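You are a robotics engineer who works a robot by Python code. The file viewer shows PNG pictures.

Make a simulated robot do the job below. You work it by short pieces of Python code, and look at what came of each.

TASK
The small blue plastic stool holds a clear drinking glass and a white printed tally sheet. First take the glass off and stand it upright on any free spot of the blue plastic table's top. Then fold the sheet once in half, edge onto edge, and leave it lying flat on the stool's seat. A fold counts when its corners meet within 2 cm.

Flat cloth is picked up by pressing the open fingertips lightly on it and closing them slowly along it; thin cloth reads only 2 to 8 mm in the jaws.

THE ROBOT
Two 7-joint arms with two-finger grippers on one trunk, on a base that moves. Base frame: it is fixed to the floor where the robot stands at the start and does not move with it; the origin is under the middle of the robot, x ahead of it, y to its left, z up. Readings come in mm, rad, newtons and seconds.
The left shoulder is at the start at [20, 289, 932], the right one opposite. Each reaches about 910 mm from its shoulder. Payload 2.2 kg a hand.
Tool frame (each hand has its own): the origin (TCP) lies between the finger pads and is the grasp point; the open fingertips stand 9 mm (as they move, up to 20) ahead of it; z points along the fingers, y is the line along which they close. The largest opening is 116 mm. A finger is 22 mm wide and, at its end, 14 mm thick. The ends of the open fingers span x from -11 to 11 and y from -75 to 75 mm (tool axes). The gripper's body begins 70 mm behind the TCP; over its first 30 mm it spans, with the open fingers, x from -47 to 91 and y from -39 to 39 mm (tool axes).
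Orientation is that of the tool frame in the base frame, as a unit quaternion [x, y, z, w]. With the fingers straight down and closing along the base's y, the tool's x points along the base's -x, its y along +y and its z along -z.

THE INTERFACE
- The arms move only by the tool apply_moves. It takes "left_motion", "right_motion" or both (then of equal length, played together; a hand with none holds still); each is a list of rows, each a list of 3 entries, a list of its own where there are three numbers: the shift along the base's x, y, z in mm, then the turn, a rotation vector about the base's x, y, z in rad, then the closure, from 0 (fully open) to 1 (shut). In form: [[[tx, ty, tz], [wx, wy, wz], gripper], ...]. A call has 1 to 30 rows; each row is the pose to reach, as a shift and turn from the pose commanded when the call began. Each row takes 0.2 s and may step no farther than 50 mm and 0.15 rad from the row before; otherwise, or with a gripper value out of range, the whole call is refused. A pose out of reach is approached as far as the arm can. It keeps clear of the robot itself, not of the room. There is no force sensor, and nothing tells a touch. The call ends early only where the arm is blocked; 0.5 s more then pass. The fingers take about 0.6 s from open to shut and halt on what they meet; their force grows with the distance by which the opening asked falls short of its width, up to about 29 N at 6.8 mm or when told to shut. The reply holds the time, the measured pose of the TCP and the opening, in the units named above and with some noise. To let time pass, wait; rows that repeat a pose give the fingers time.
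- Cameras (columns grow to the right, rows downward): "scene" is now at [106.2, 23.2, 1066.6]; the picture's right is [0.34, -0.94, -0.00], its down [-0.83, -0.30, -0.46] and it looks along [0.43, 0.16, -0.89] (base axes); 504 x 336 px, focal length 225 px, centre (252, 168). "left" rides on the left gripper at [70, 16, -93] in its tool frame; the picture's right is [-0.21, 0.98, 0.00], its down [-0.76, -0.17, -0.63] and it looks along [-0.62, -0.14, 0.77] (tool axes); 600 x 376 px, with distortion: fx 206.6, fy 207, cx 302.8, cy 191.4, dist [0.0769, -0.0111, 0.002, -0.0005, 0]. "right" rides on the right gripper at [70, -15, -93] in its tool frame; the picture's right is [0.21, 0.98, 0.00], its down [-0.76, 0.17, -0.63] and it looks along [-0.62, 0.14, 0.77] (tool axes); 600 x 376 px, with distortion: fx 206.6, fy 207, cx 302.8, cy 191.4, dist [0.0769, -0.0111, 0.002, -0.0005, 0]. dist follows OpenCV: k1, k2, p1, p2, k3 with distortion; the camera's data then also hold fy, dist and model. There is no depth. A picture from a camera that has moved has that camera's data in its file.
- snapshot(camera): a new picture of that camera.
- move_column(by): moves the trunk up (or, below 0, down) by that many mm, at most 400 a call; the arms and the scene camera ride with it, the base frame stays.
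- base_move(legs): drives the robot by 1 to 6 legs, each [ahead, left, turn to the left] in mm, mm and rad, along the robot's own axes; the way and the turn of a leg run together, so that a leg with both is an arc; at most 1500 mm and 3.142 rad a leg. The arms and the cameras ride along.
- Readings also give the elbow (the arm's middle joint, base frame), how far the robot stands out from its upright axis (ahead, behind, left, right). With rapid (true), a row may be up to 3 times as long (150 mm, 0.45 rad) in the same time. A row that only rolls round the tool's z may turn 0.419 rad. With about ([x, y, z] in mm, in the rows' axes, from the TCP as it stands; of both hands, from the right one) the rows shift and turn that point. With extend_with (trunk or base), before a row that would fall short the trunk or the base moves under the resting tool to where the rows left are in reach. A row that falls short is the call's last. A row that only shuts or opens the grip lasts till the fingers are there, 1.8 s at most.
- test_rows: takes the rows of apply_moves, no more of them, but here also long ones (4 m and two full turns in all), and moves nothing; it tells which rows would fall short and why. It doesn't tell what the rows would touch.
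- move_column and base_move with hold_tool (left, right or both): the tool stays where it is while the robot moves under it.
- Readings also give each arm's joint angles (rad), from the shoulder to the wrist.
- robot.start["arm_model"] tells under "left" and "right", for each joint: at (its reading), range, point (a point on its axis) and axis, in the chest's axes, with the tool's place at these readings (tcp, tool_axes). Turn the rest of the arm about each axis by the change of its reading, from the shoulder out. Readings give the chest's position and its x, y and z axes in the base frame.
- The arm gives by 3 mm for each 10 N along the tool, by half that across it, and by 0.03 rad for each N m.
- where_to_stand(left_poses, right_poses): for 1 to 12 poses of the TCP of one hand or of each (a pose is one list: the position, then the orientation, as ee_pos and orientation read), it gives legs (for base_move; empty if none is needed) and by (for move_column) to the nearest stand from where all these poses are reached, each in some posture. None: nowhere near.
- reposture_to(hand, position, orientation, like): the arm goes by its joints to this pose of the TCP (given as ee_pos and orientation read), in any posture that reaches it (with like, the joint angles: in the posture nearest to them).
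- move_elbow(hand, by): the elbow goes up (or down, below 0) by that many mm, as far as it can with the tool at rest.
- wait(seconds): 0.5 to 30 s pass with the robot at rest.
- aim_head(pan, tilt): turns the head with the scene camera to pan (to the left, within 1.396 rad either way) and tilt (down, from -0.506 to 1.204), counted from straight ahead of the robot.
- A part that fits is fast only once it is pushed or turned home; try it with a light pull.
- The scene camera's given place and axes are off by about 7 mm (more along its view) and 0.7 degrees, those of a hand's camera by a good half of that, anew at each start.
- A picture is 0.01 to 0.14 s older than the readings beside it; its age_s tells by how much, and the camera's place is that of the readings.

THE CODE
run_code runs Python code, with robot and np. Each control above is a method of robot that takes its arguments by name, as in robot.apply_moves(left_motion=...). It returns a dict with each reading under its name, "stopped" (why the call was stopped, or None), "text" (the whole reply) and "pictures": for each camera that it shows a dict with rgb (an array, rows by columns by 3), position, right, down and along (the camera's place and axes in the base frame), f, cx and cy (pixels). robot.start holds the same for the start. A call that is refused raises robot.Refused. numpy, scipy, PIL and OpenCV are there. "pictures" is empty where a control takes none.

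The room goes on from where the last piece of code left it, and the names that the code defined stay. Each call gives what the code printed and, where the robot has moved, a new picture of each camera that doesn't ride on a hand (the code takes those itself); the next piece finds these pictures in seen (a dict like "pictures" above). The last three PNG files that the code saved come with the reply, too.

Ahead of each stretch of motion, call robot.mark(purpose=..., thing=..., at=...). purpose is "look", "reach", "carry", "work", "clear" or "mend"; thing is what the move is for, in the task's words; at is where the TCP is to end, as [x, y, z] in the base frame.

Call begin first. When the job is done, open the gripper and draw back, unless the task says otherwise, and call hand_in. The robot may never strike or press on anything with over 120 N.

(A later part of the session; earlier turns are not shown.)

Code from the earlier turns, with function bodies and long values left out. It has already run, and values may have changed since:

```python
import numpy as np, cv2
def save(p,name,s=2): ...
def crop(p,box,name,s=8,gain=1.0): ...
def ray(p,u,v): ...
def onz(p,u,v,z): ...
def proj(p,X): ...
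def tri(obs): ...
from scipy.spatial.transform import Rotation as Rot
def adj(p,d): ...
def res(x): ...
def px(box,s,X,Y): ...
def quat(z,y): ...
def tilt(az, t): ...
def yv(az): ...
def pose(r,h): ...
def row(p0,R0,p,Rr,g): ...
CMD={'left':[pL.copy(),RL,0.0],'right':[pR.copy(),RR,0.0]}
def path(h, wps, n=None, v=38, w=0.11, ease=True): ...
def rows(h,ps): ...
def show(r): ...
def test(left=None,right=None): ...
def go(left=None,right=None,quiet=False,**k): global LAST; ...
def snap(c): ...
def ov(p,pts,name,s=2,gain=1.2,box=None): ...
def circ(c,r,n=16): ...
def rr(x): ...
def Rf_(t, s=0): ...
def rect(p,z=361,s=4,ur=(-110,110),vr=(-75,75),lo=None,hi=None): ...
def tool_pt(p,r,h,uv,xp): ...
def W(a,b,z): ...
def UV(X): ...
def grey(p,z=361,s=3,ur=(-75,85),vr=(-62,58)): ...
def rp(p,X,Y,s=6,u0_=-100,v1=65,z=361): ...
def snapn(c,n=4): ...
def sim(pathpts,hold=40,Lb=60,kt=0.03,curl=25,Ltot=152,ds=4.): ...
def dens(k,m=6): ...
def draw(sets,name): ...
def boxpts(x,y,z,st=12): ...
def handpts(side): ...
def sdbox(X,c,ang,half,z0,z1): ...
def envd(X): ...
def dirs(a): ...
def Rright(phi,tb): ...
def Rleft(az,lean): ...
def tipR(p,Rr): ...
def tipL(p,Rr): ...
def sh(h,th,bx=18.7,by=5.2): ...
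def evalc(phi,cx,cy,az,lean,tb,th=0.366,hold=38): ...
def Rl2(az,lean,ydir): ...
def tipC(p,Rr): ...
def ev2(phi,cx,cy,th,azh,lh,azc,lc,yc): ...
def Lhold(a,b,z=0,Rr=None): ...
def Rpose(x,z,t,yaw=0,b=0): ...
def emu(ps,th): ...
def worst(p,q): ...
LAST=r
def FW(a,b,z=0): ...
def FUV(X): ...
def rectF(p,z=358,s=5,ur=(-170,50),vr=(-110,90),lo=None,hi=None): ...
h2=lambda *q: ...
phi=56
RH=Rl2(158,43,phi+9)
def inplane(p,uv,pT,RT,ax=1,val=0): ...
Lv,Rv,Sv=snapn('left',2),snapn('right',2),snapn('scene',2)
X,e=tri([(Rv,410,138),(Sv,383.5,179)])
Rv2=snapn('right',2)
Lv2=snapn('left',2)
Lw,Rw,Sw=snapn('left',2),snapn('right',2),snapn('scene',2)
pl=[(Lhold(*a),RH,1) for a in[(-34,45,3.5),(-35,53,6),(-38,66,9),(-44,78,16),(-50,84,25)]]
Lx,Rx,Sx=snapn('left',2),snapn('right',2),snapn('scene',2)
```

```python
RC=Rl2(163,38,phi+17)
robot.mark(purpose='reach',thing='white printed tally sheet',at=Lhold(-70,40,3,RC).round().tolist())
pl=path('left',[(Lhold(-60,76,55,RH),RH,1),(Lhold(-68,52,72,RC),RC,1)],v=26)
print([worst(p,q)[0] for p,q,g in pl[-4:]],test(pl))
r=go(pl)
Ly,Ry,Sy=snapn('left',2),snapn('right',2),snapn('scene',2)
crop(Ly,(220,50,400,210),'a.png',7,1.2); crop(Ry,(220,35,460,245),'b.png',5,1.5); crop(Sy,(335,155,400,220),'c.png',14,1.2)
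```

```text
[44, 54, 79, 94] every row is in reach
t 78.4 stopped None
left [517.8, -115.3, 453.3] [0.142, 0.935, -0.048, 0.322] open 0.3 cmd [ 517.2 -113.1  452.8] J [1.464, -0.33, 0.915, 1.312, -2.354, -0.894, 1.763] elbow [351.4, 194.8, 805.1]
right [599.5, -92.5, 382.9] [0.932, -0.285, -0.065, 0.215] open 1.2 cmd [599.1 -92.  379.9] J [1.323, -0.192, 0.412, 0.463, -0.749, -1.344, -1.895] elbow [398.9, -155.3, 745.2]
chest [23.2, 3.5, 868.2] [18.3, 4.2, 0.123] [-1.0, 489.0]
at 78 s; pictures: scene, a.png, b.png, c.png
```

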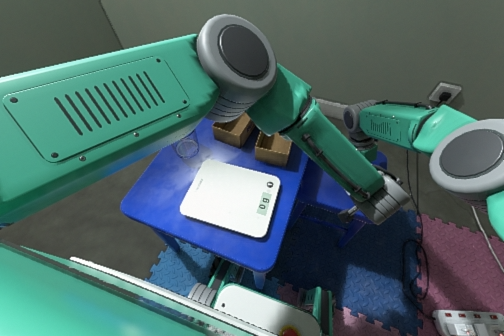

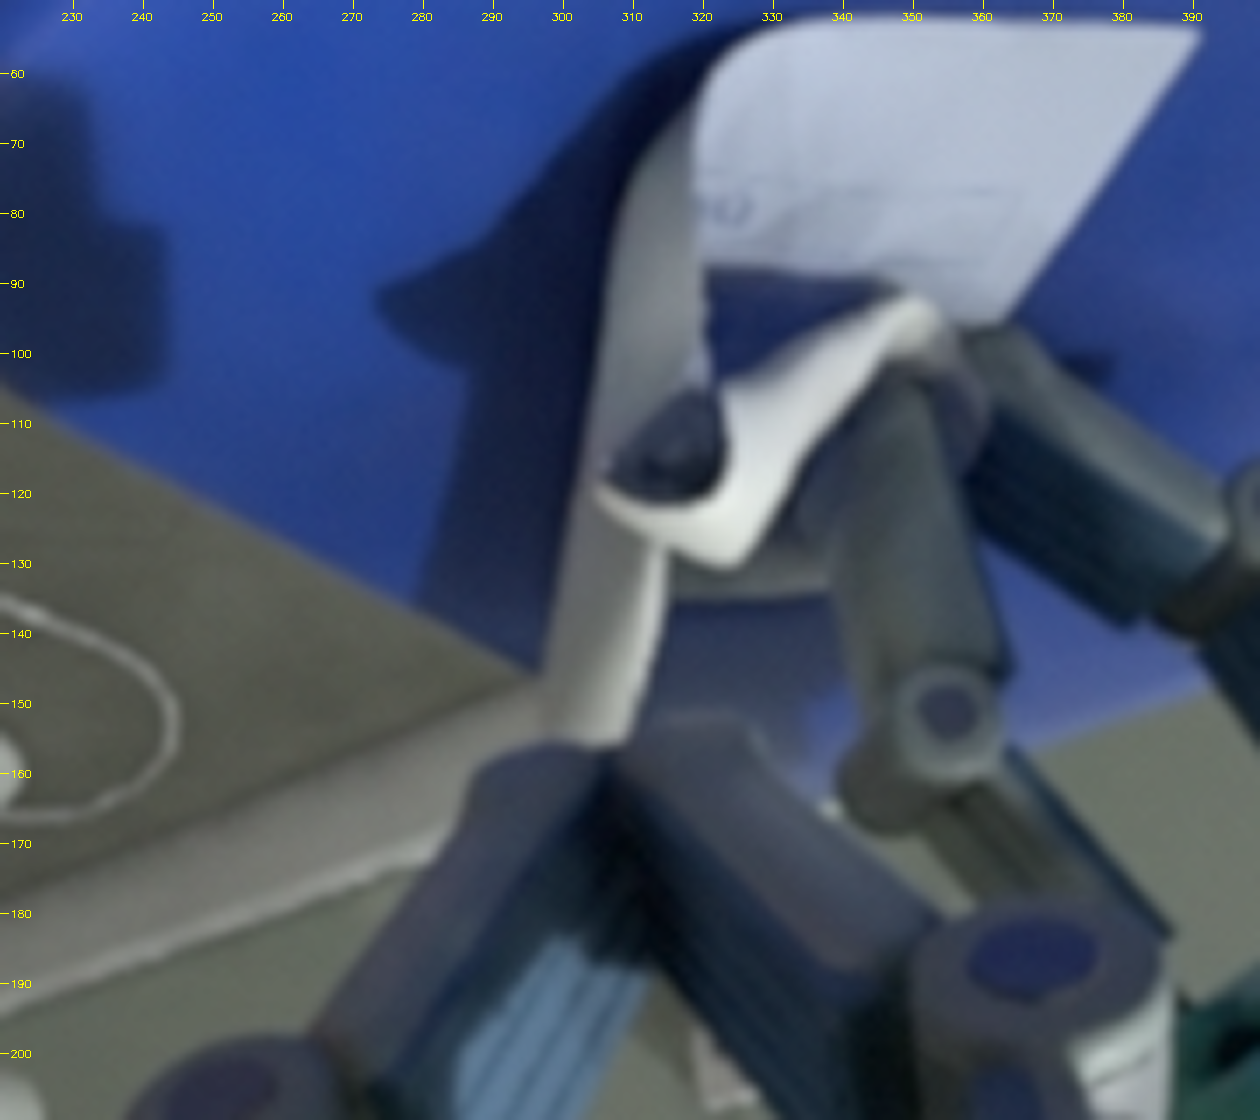

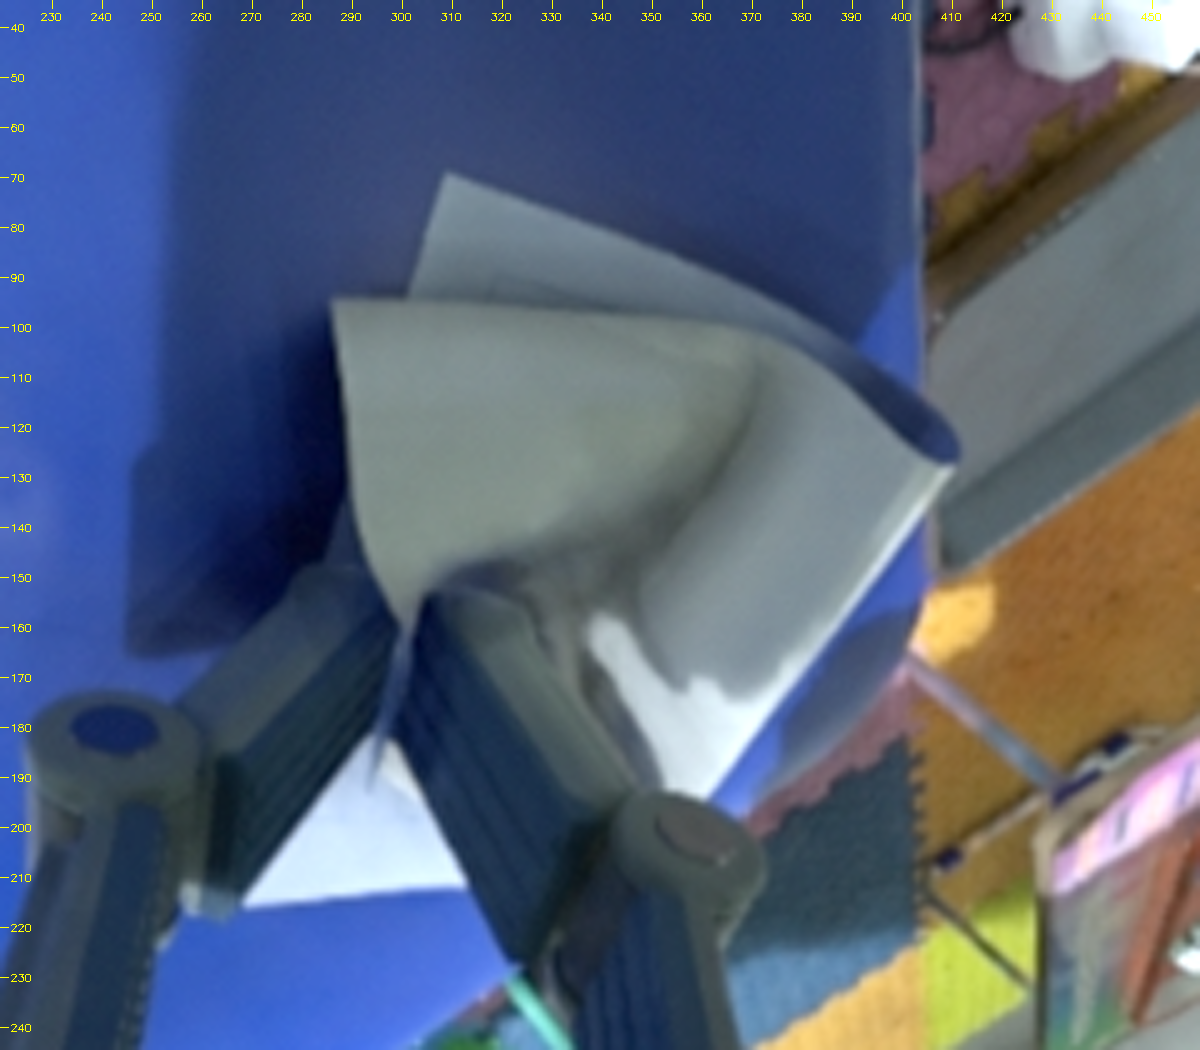

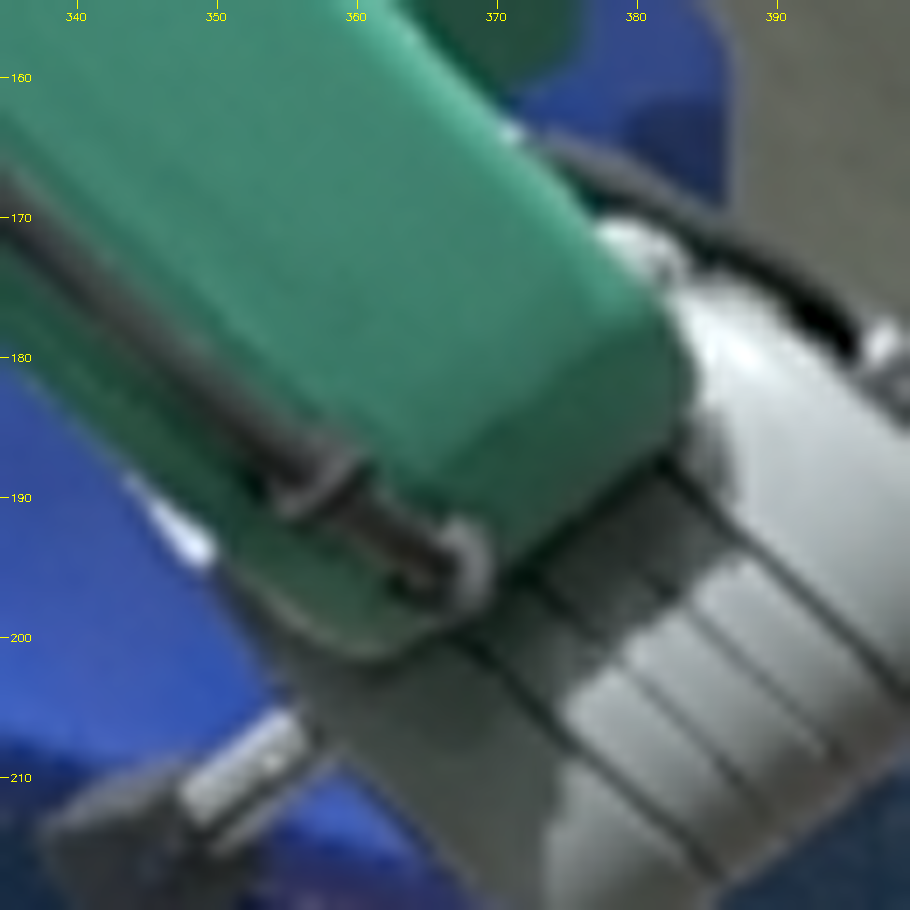

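```python
robot.mark(purpose='mend',thing='white printed tally sheet',at=Rpose(-17,45,26)[0].round().tolist())
r=go(right=[Rpose(-15,10,26),Rpose(-15,20,26),Rpose(-16,32,26),Rpose(-17,41,26),Rpose(-17,45,26)])
def views():
    global Lz,Rz,Sz
    Lz,Rz=snapn('left',2),snapn('right',2)
    crop(Lz,(220,30,440,210),'a.png',6,1.2); crop(Rz,(210,20,450,245),'b.png',5,1.5)
views()
```

```text
t 79.8 stopped None
left [518.1, -115.0, 453.0] [0.141, 0.935, -0.049, 0.322] open 0.3 cmd [ 517.2 -113.1  452.8] J [1.464, -0.328, 0.915, 1.316, -2.358, -0.894, 1.766] elbow [352.3, 195.1, 805.5]
right [599.2, -92.3, 421.2] [0.932, -0.285, -0.065, 0.214] open 1.2 cmd [598.  -93.7 421.4] J [1.489, -0.152, 0.419, 0.712, -0.733, -1.29, -1.826] elbow [415.9, -170.9, 802.4]
chest [24.8, 3.6, 868.0] [18.3, 4.2, 0.123] [-1.0, 489.0]
at 80 s; pictures: scene, a.png, b.png
```

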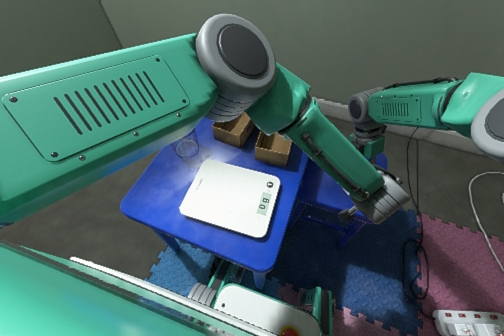

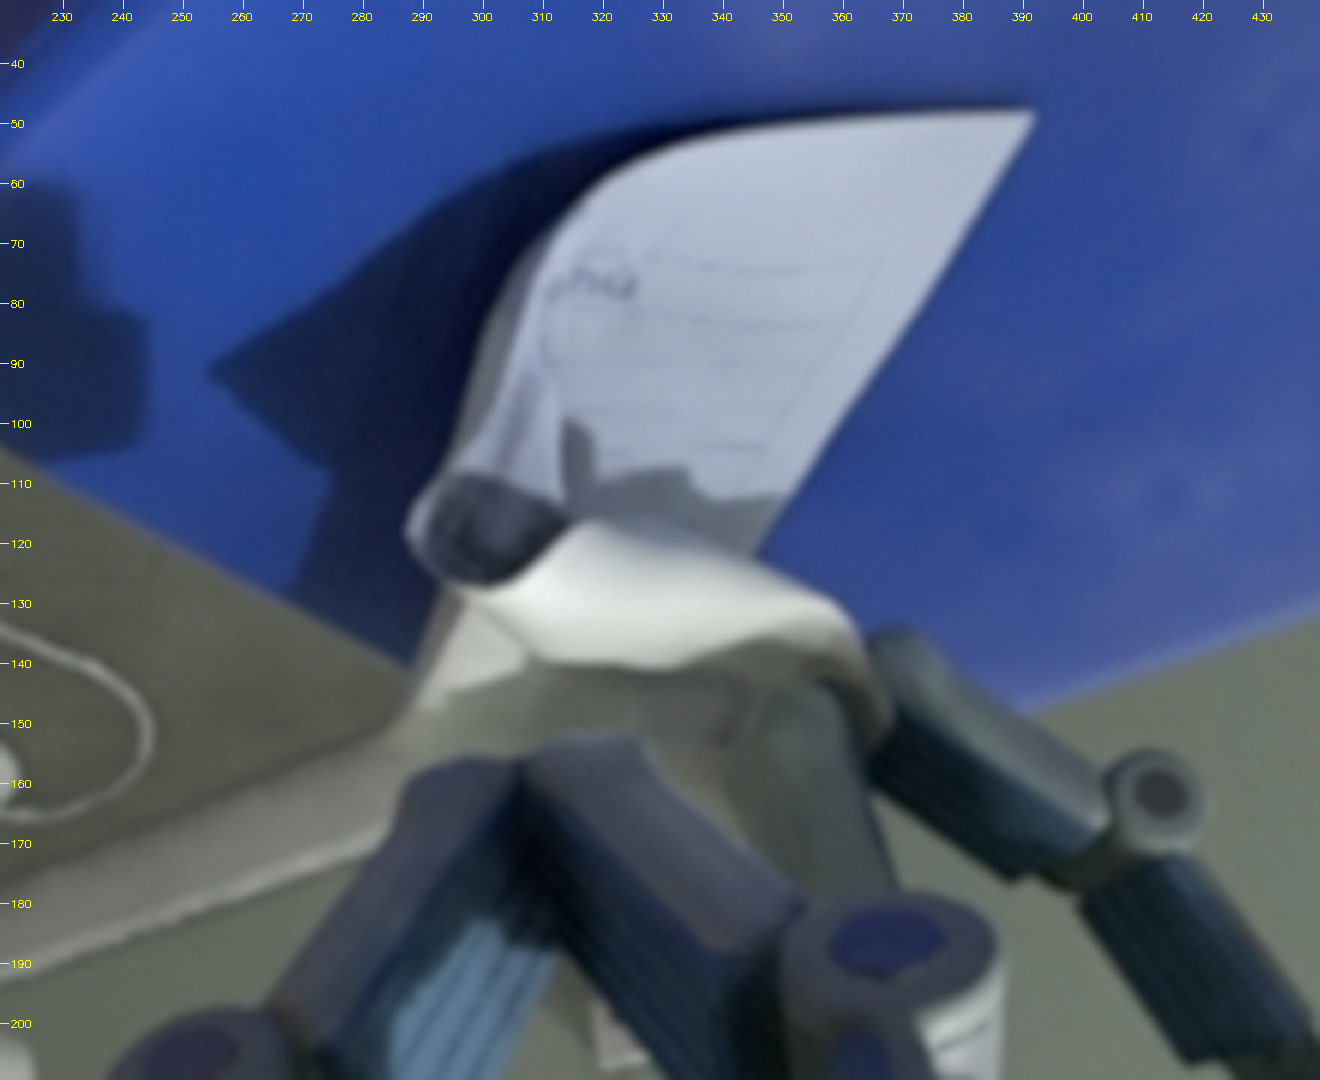

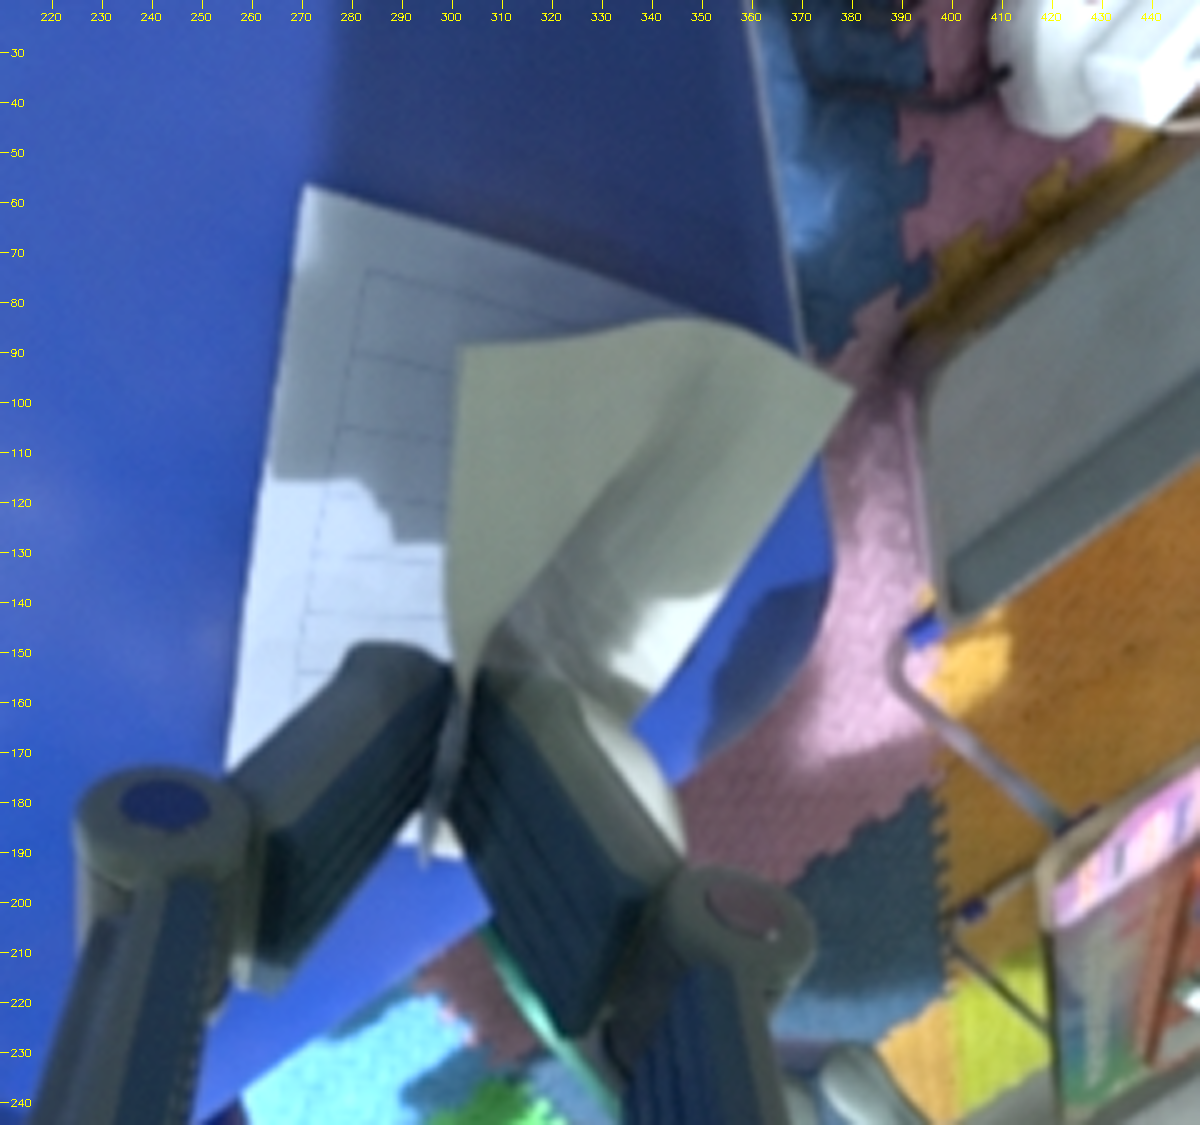

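```python
pr=path('right',[Rpose(-35,76,24),Rpose(-72,98,18)],v=20)
pl=path('left',[(Lhold(-60,88,78,RC),RC,1)],n=4); pl+=[pl[-1]]*(len(pr)-4)
print(worst(*pl[-1][:2]),test(pl,pr))
robot.mark(purpose='mend',thing='white printed tally sheet',at=pr[-1][0].round().tolist())
r=go(pl,pr)
Lz,Rz=snapn('left',2),snapn('right',2)
crop(Lz,(200,30,440,260),'a.png',5,1.2); crop(Rz,(170,20,450,245),'b.png',5,1.5)
```

```text
(68, array([  94.,   36., -105.]), array([370., -11., 483.])) every row is in reach
t 83.3 stopped None
left [494.4, -87.2, 459.1] [0.141, 0.935, -0.049, 0.322] open 0.3 cmd [491.9 -86.3 458.8] J [1.511, -0.25, 0.925, 1.506, -2.424, -0.963, 1.857] elbow [359.9, 221.3, 814.8]
right [566.2, -141.7, 476.3] [0.944, -0.291, -0.046, 0.149] open 1.2 cmd [ 565.7 -141.5  475.5] J [1.827, 0.051, 0.435, 1.344, -0.813, -0.965, -1.669] elbow [431.6, -239.2, 918.5]
chest [24.8, 2.7, 863.6] [18.3, 4.2, 0.123] [-1.0, 489.0]
at 84 s; pictures: scene, a.png, b.png
```

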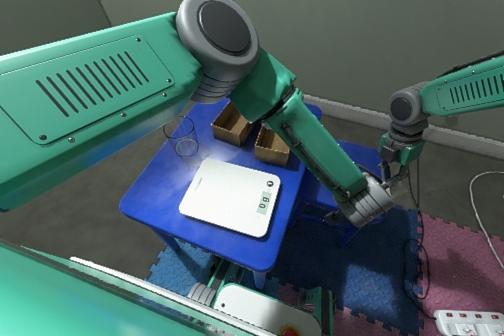

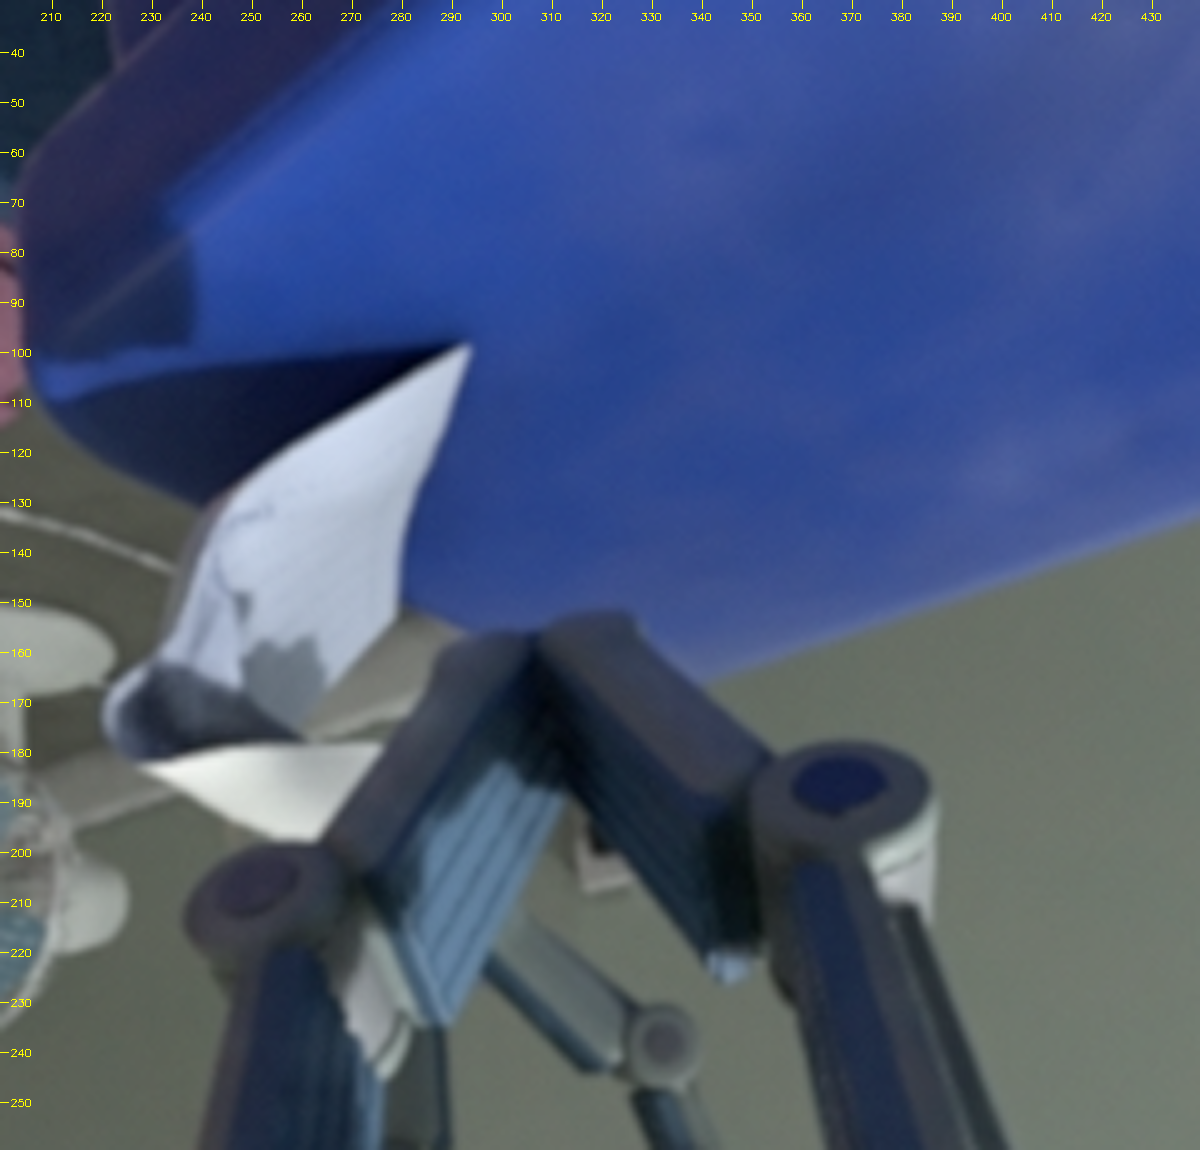

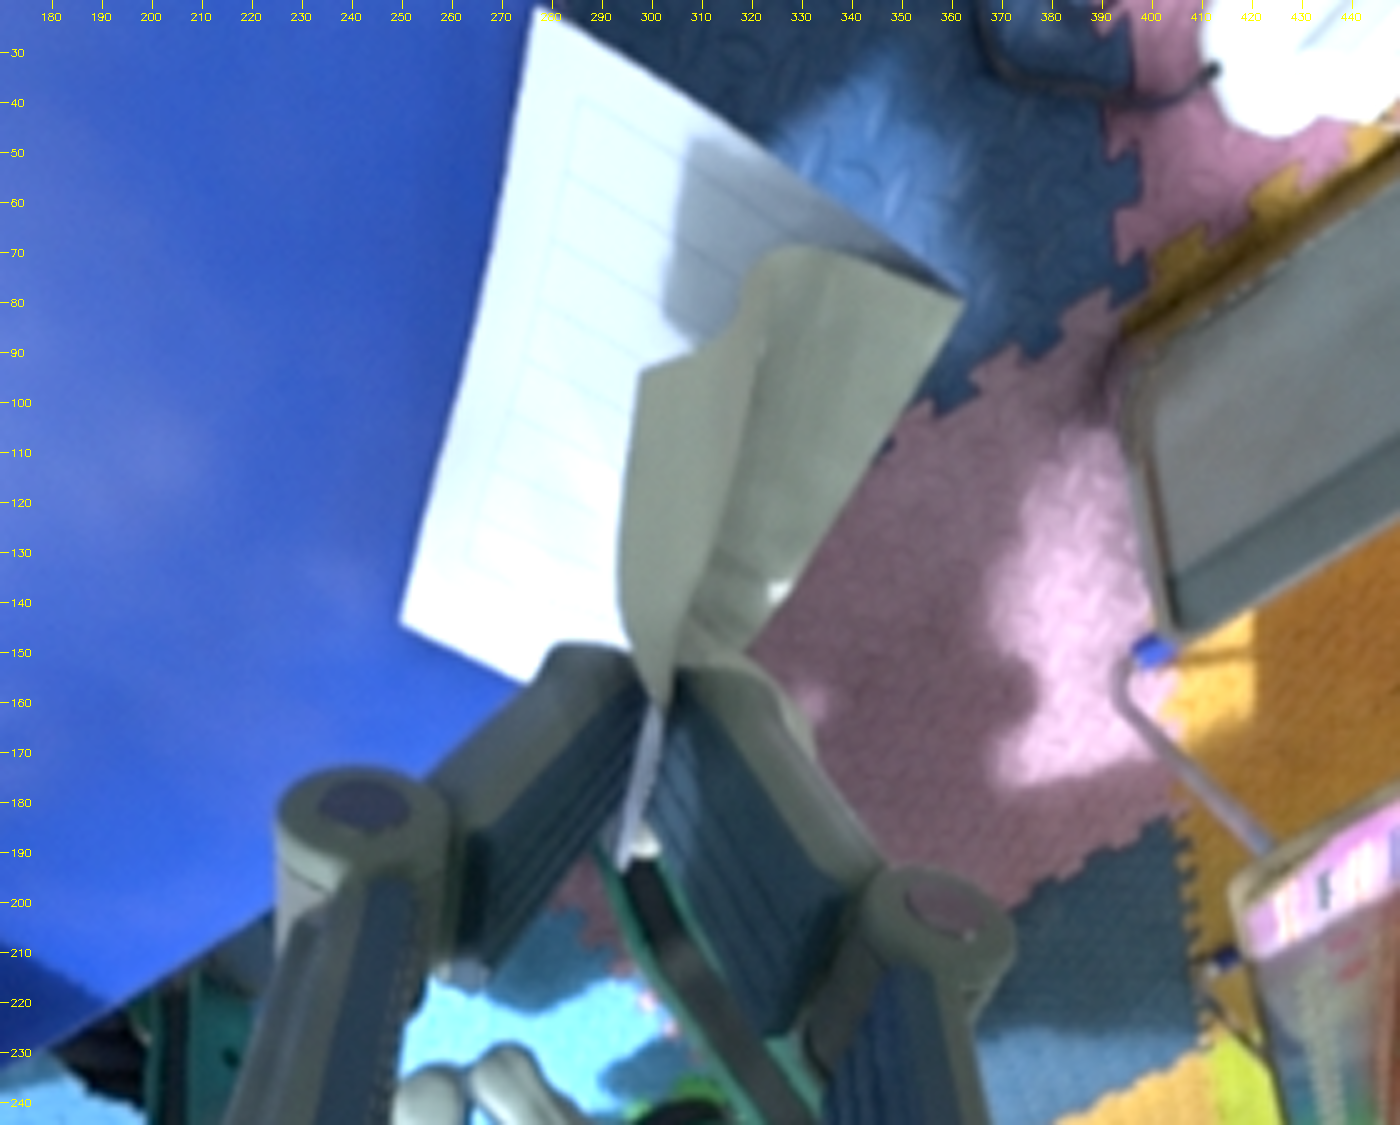

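```python
r=robot.wait(seconds=4)
Lz2,Rz2,Sz2=snapn('left',5),snapn('right',3),snapn('scene',4)
crop(Lz2,(205,85,315,215),'a.png',9,1.5); crop(Rz2,(230,10,380,200),'b.png',6,1.0); crop(Sz2,(360,150,425,215),'c.png',14,1.2)
```

```text
at 88 s; pictures: scene, a.png, b.png, c.png
```

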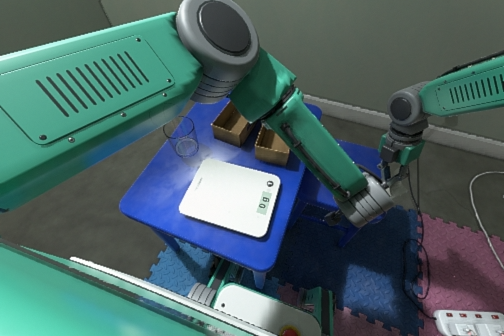

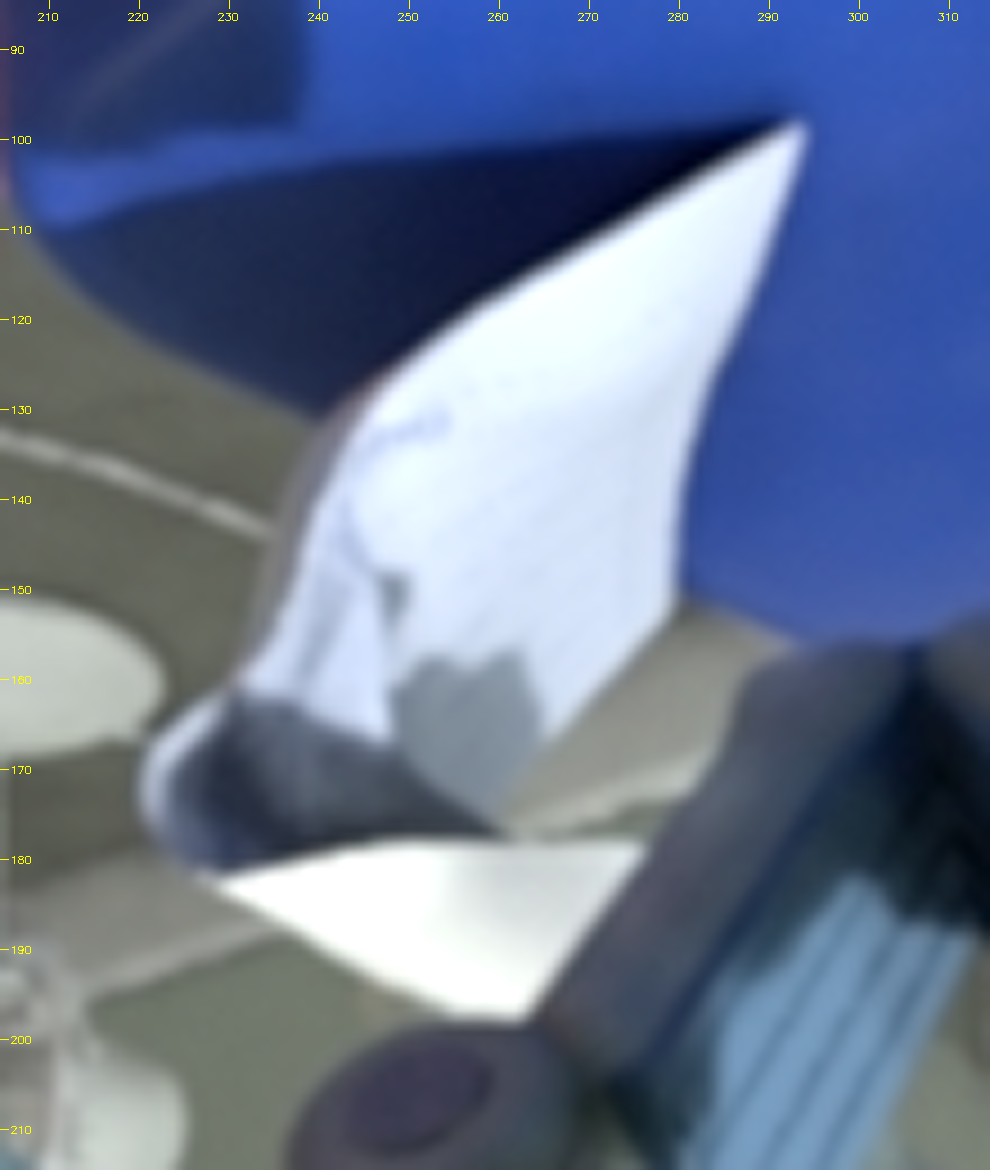

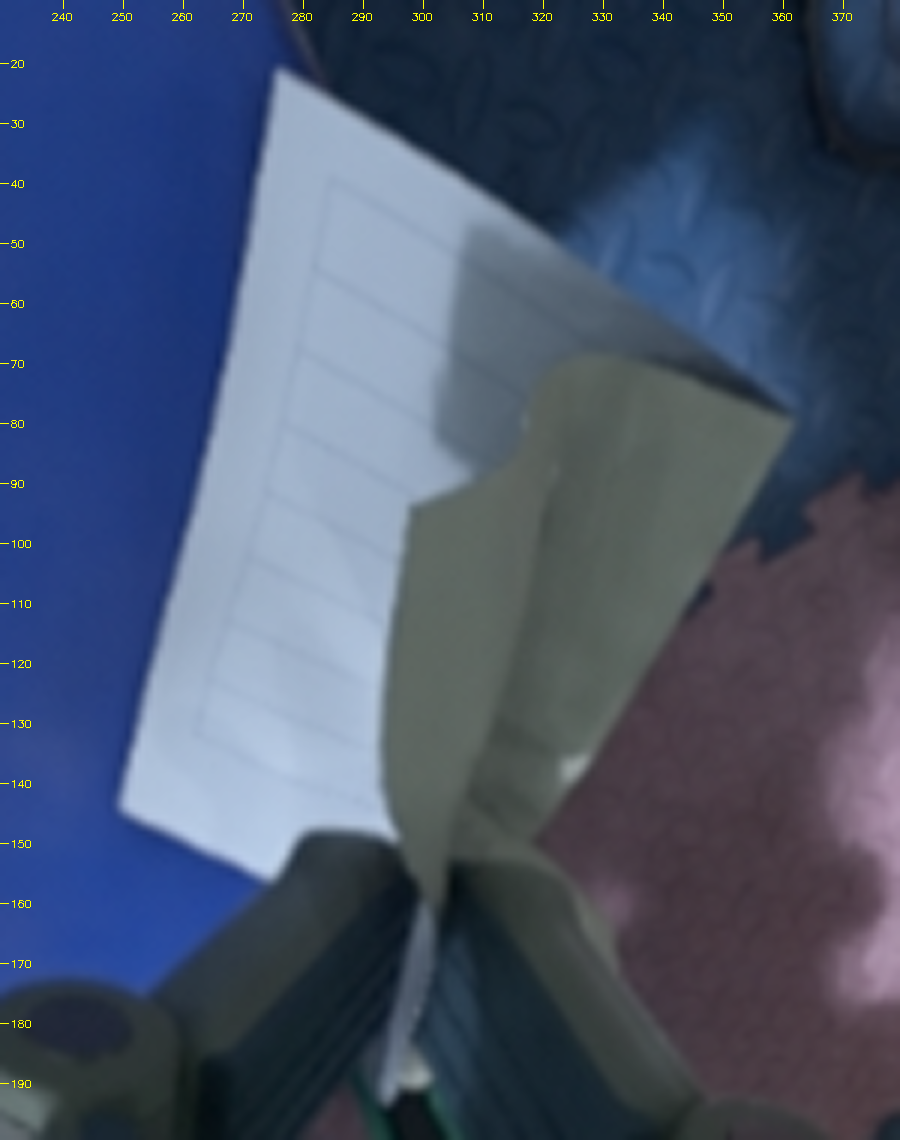

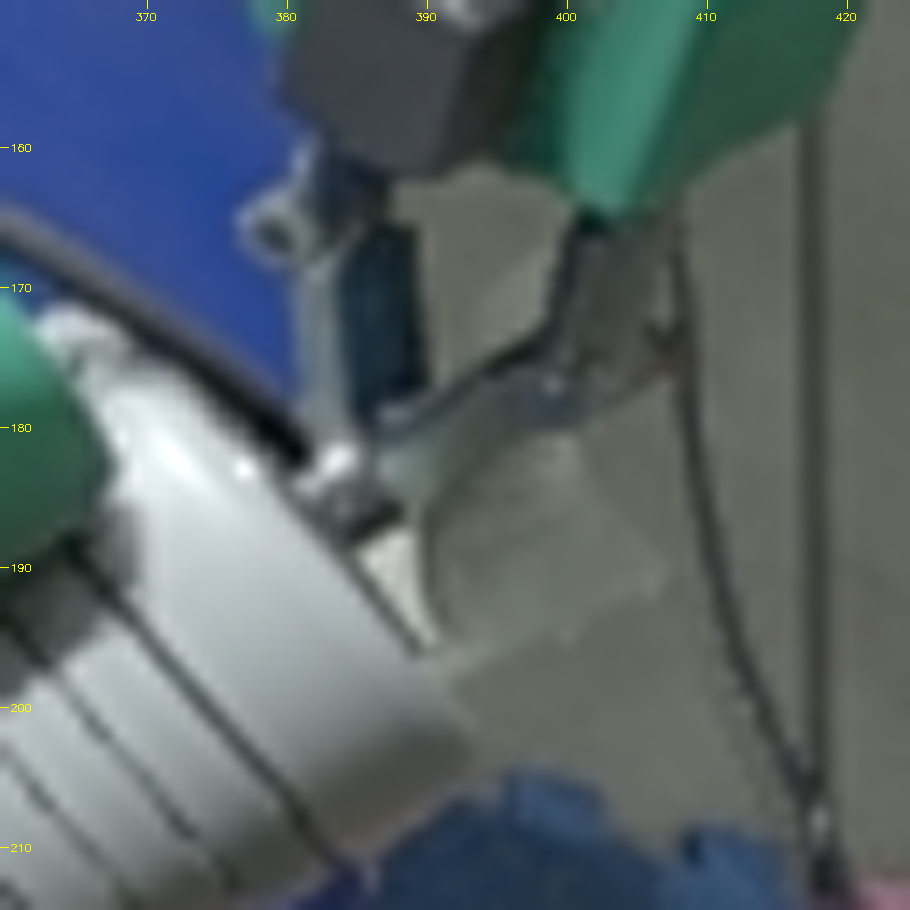

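```python
Rr=Rright(phi+55,0); pt=np.array([595,-125,505.])
pr=path('right',[(tipR(pt,Rr),Rr,1)],v=22,w=0.13)
pl=[(CMD['left'][0],CMD['left'][1],g) for g in np.linspace(0.9,0.25,len(pr))]
print(len(pr),test(pl,pr))
robot.mark(purpose='mend',thing='white printed tally sheet',at=pr[-1][0].round().tolist())
r=go(pl,pr)
La,Ra,Sa=snapn('left',4),snapn('right',3),snapn('scene',3)
crop(La,(200,110,400,290),'a.png',6,1.4); crop(Ra,(190,0,430,230),'b.png',5,1.2); crop(Sa,(345,130,425,210),'c.png',12,1.2)
```

```text
10 every row is in reach
t 91.1 stopped None
left [492.7, -86.5, 457.4] [0.139, 0.936, -0.047, 0.32] open 85.0 cmd [491.9 -86.3 458.8] J [1.511, -0.25, 0.925, 1.506, -2.417, -0.965, 1.857] elbow [359.9, 221.3, 814.8]
right [594.6, -124.6, 523.7] [0.983, 0.181, 0.0, -0.001] open 1.2 cmd [ 595.  -125.   525.5] J [1.911, 0.278, 0.616, 1.51, -1.044, -0.796, -2.531] elbow [427.2, -316.8, 949.1]
chest [24.8, 2.3, 863.6] [18.3, 4.2, 0.123] [-1.0, 489.0]
at 92 s; pictures: scene, a.png, b.png, c.png
```

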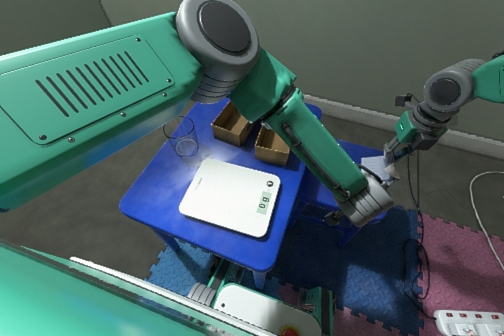

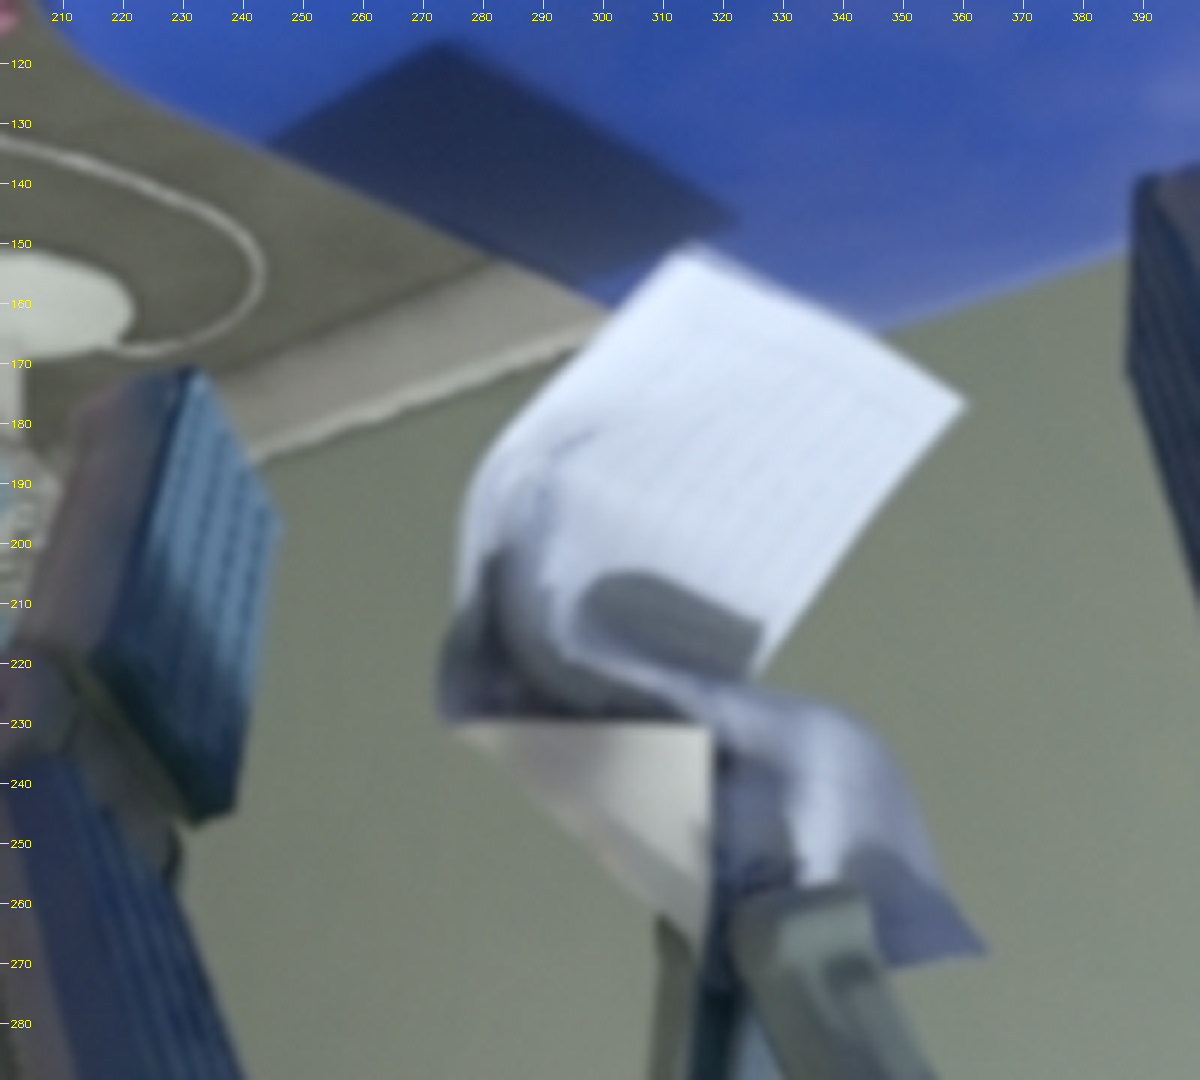

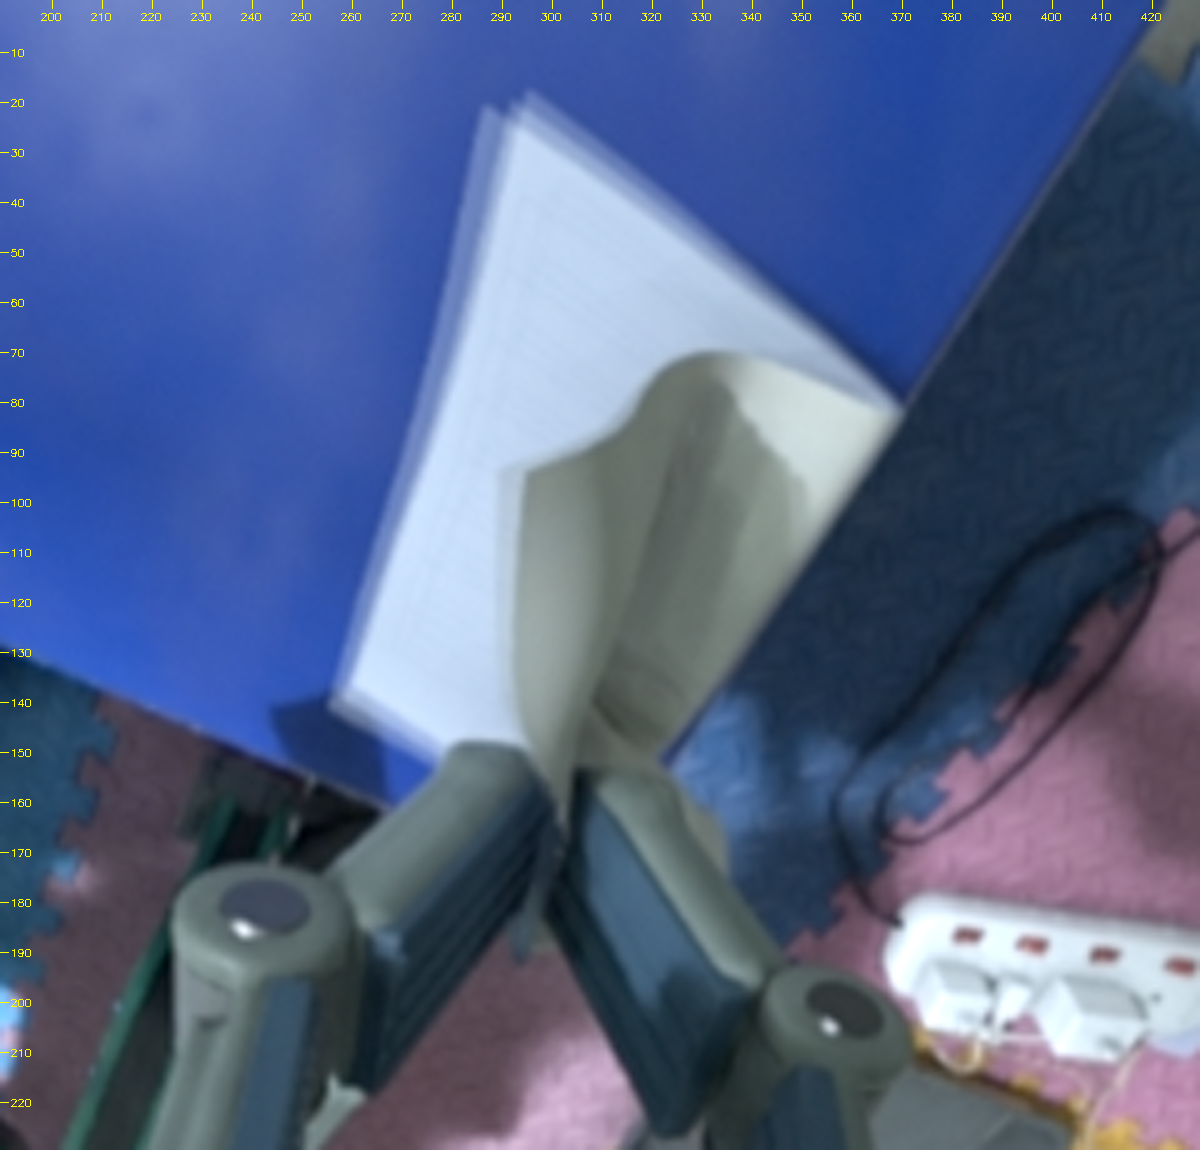

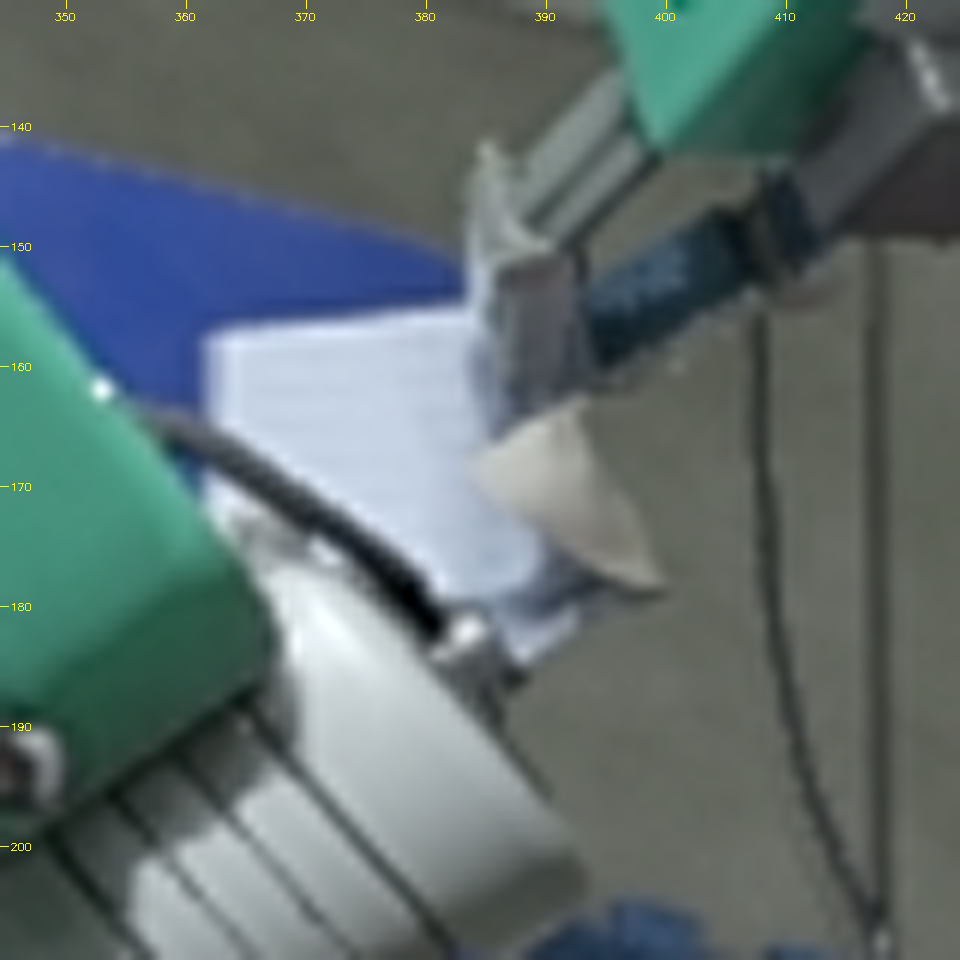

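```python
La,Ra,Sa=snapn('left',4),snapn('right',3),snapn('scene',6)
pT,RT=pose(LAST,'right')
def TR(X): return RT.inv().apply(np.asarray(X)-pT).round(1)
crop(La,(250,140,390,290),'a.png',8,1.4); crop(Ra,(230,0,400,220),'b.png',5,1.5); crop(Sa,(355,145,415,195),'c.png',18,1.2)
for P_ in [(-11,0,20),(-11,0,6),(11,0,20),(51,0,6)]:
    X=pT+RT.apply(P_); print(P_,proj(La,X).round(1),proj(Sa,X).round(1))
```

```text
(-11, 0, 20) [312.8 254.6] [390.  163.5]
(-11, 0, 6) [314.9 269.8] [392.9 160.5]
(11, 0, 20) [327.3 251.7] [388.3 156.7]
(51, 0, 6) [351.6 259.9] [387.8 141.7]
at 96 s; pictures: a.png, b.png, c.png
```

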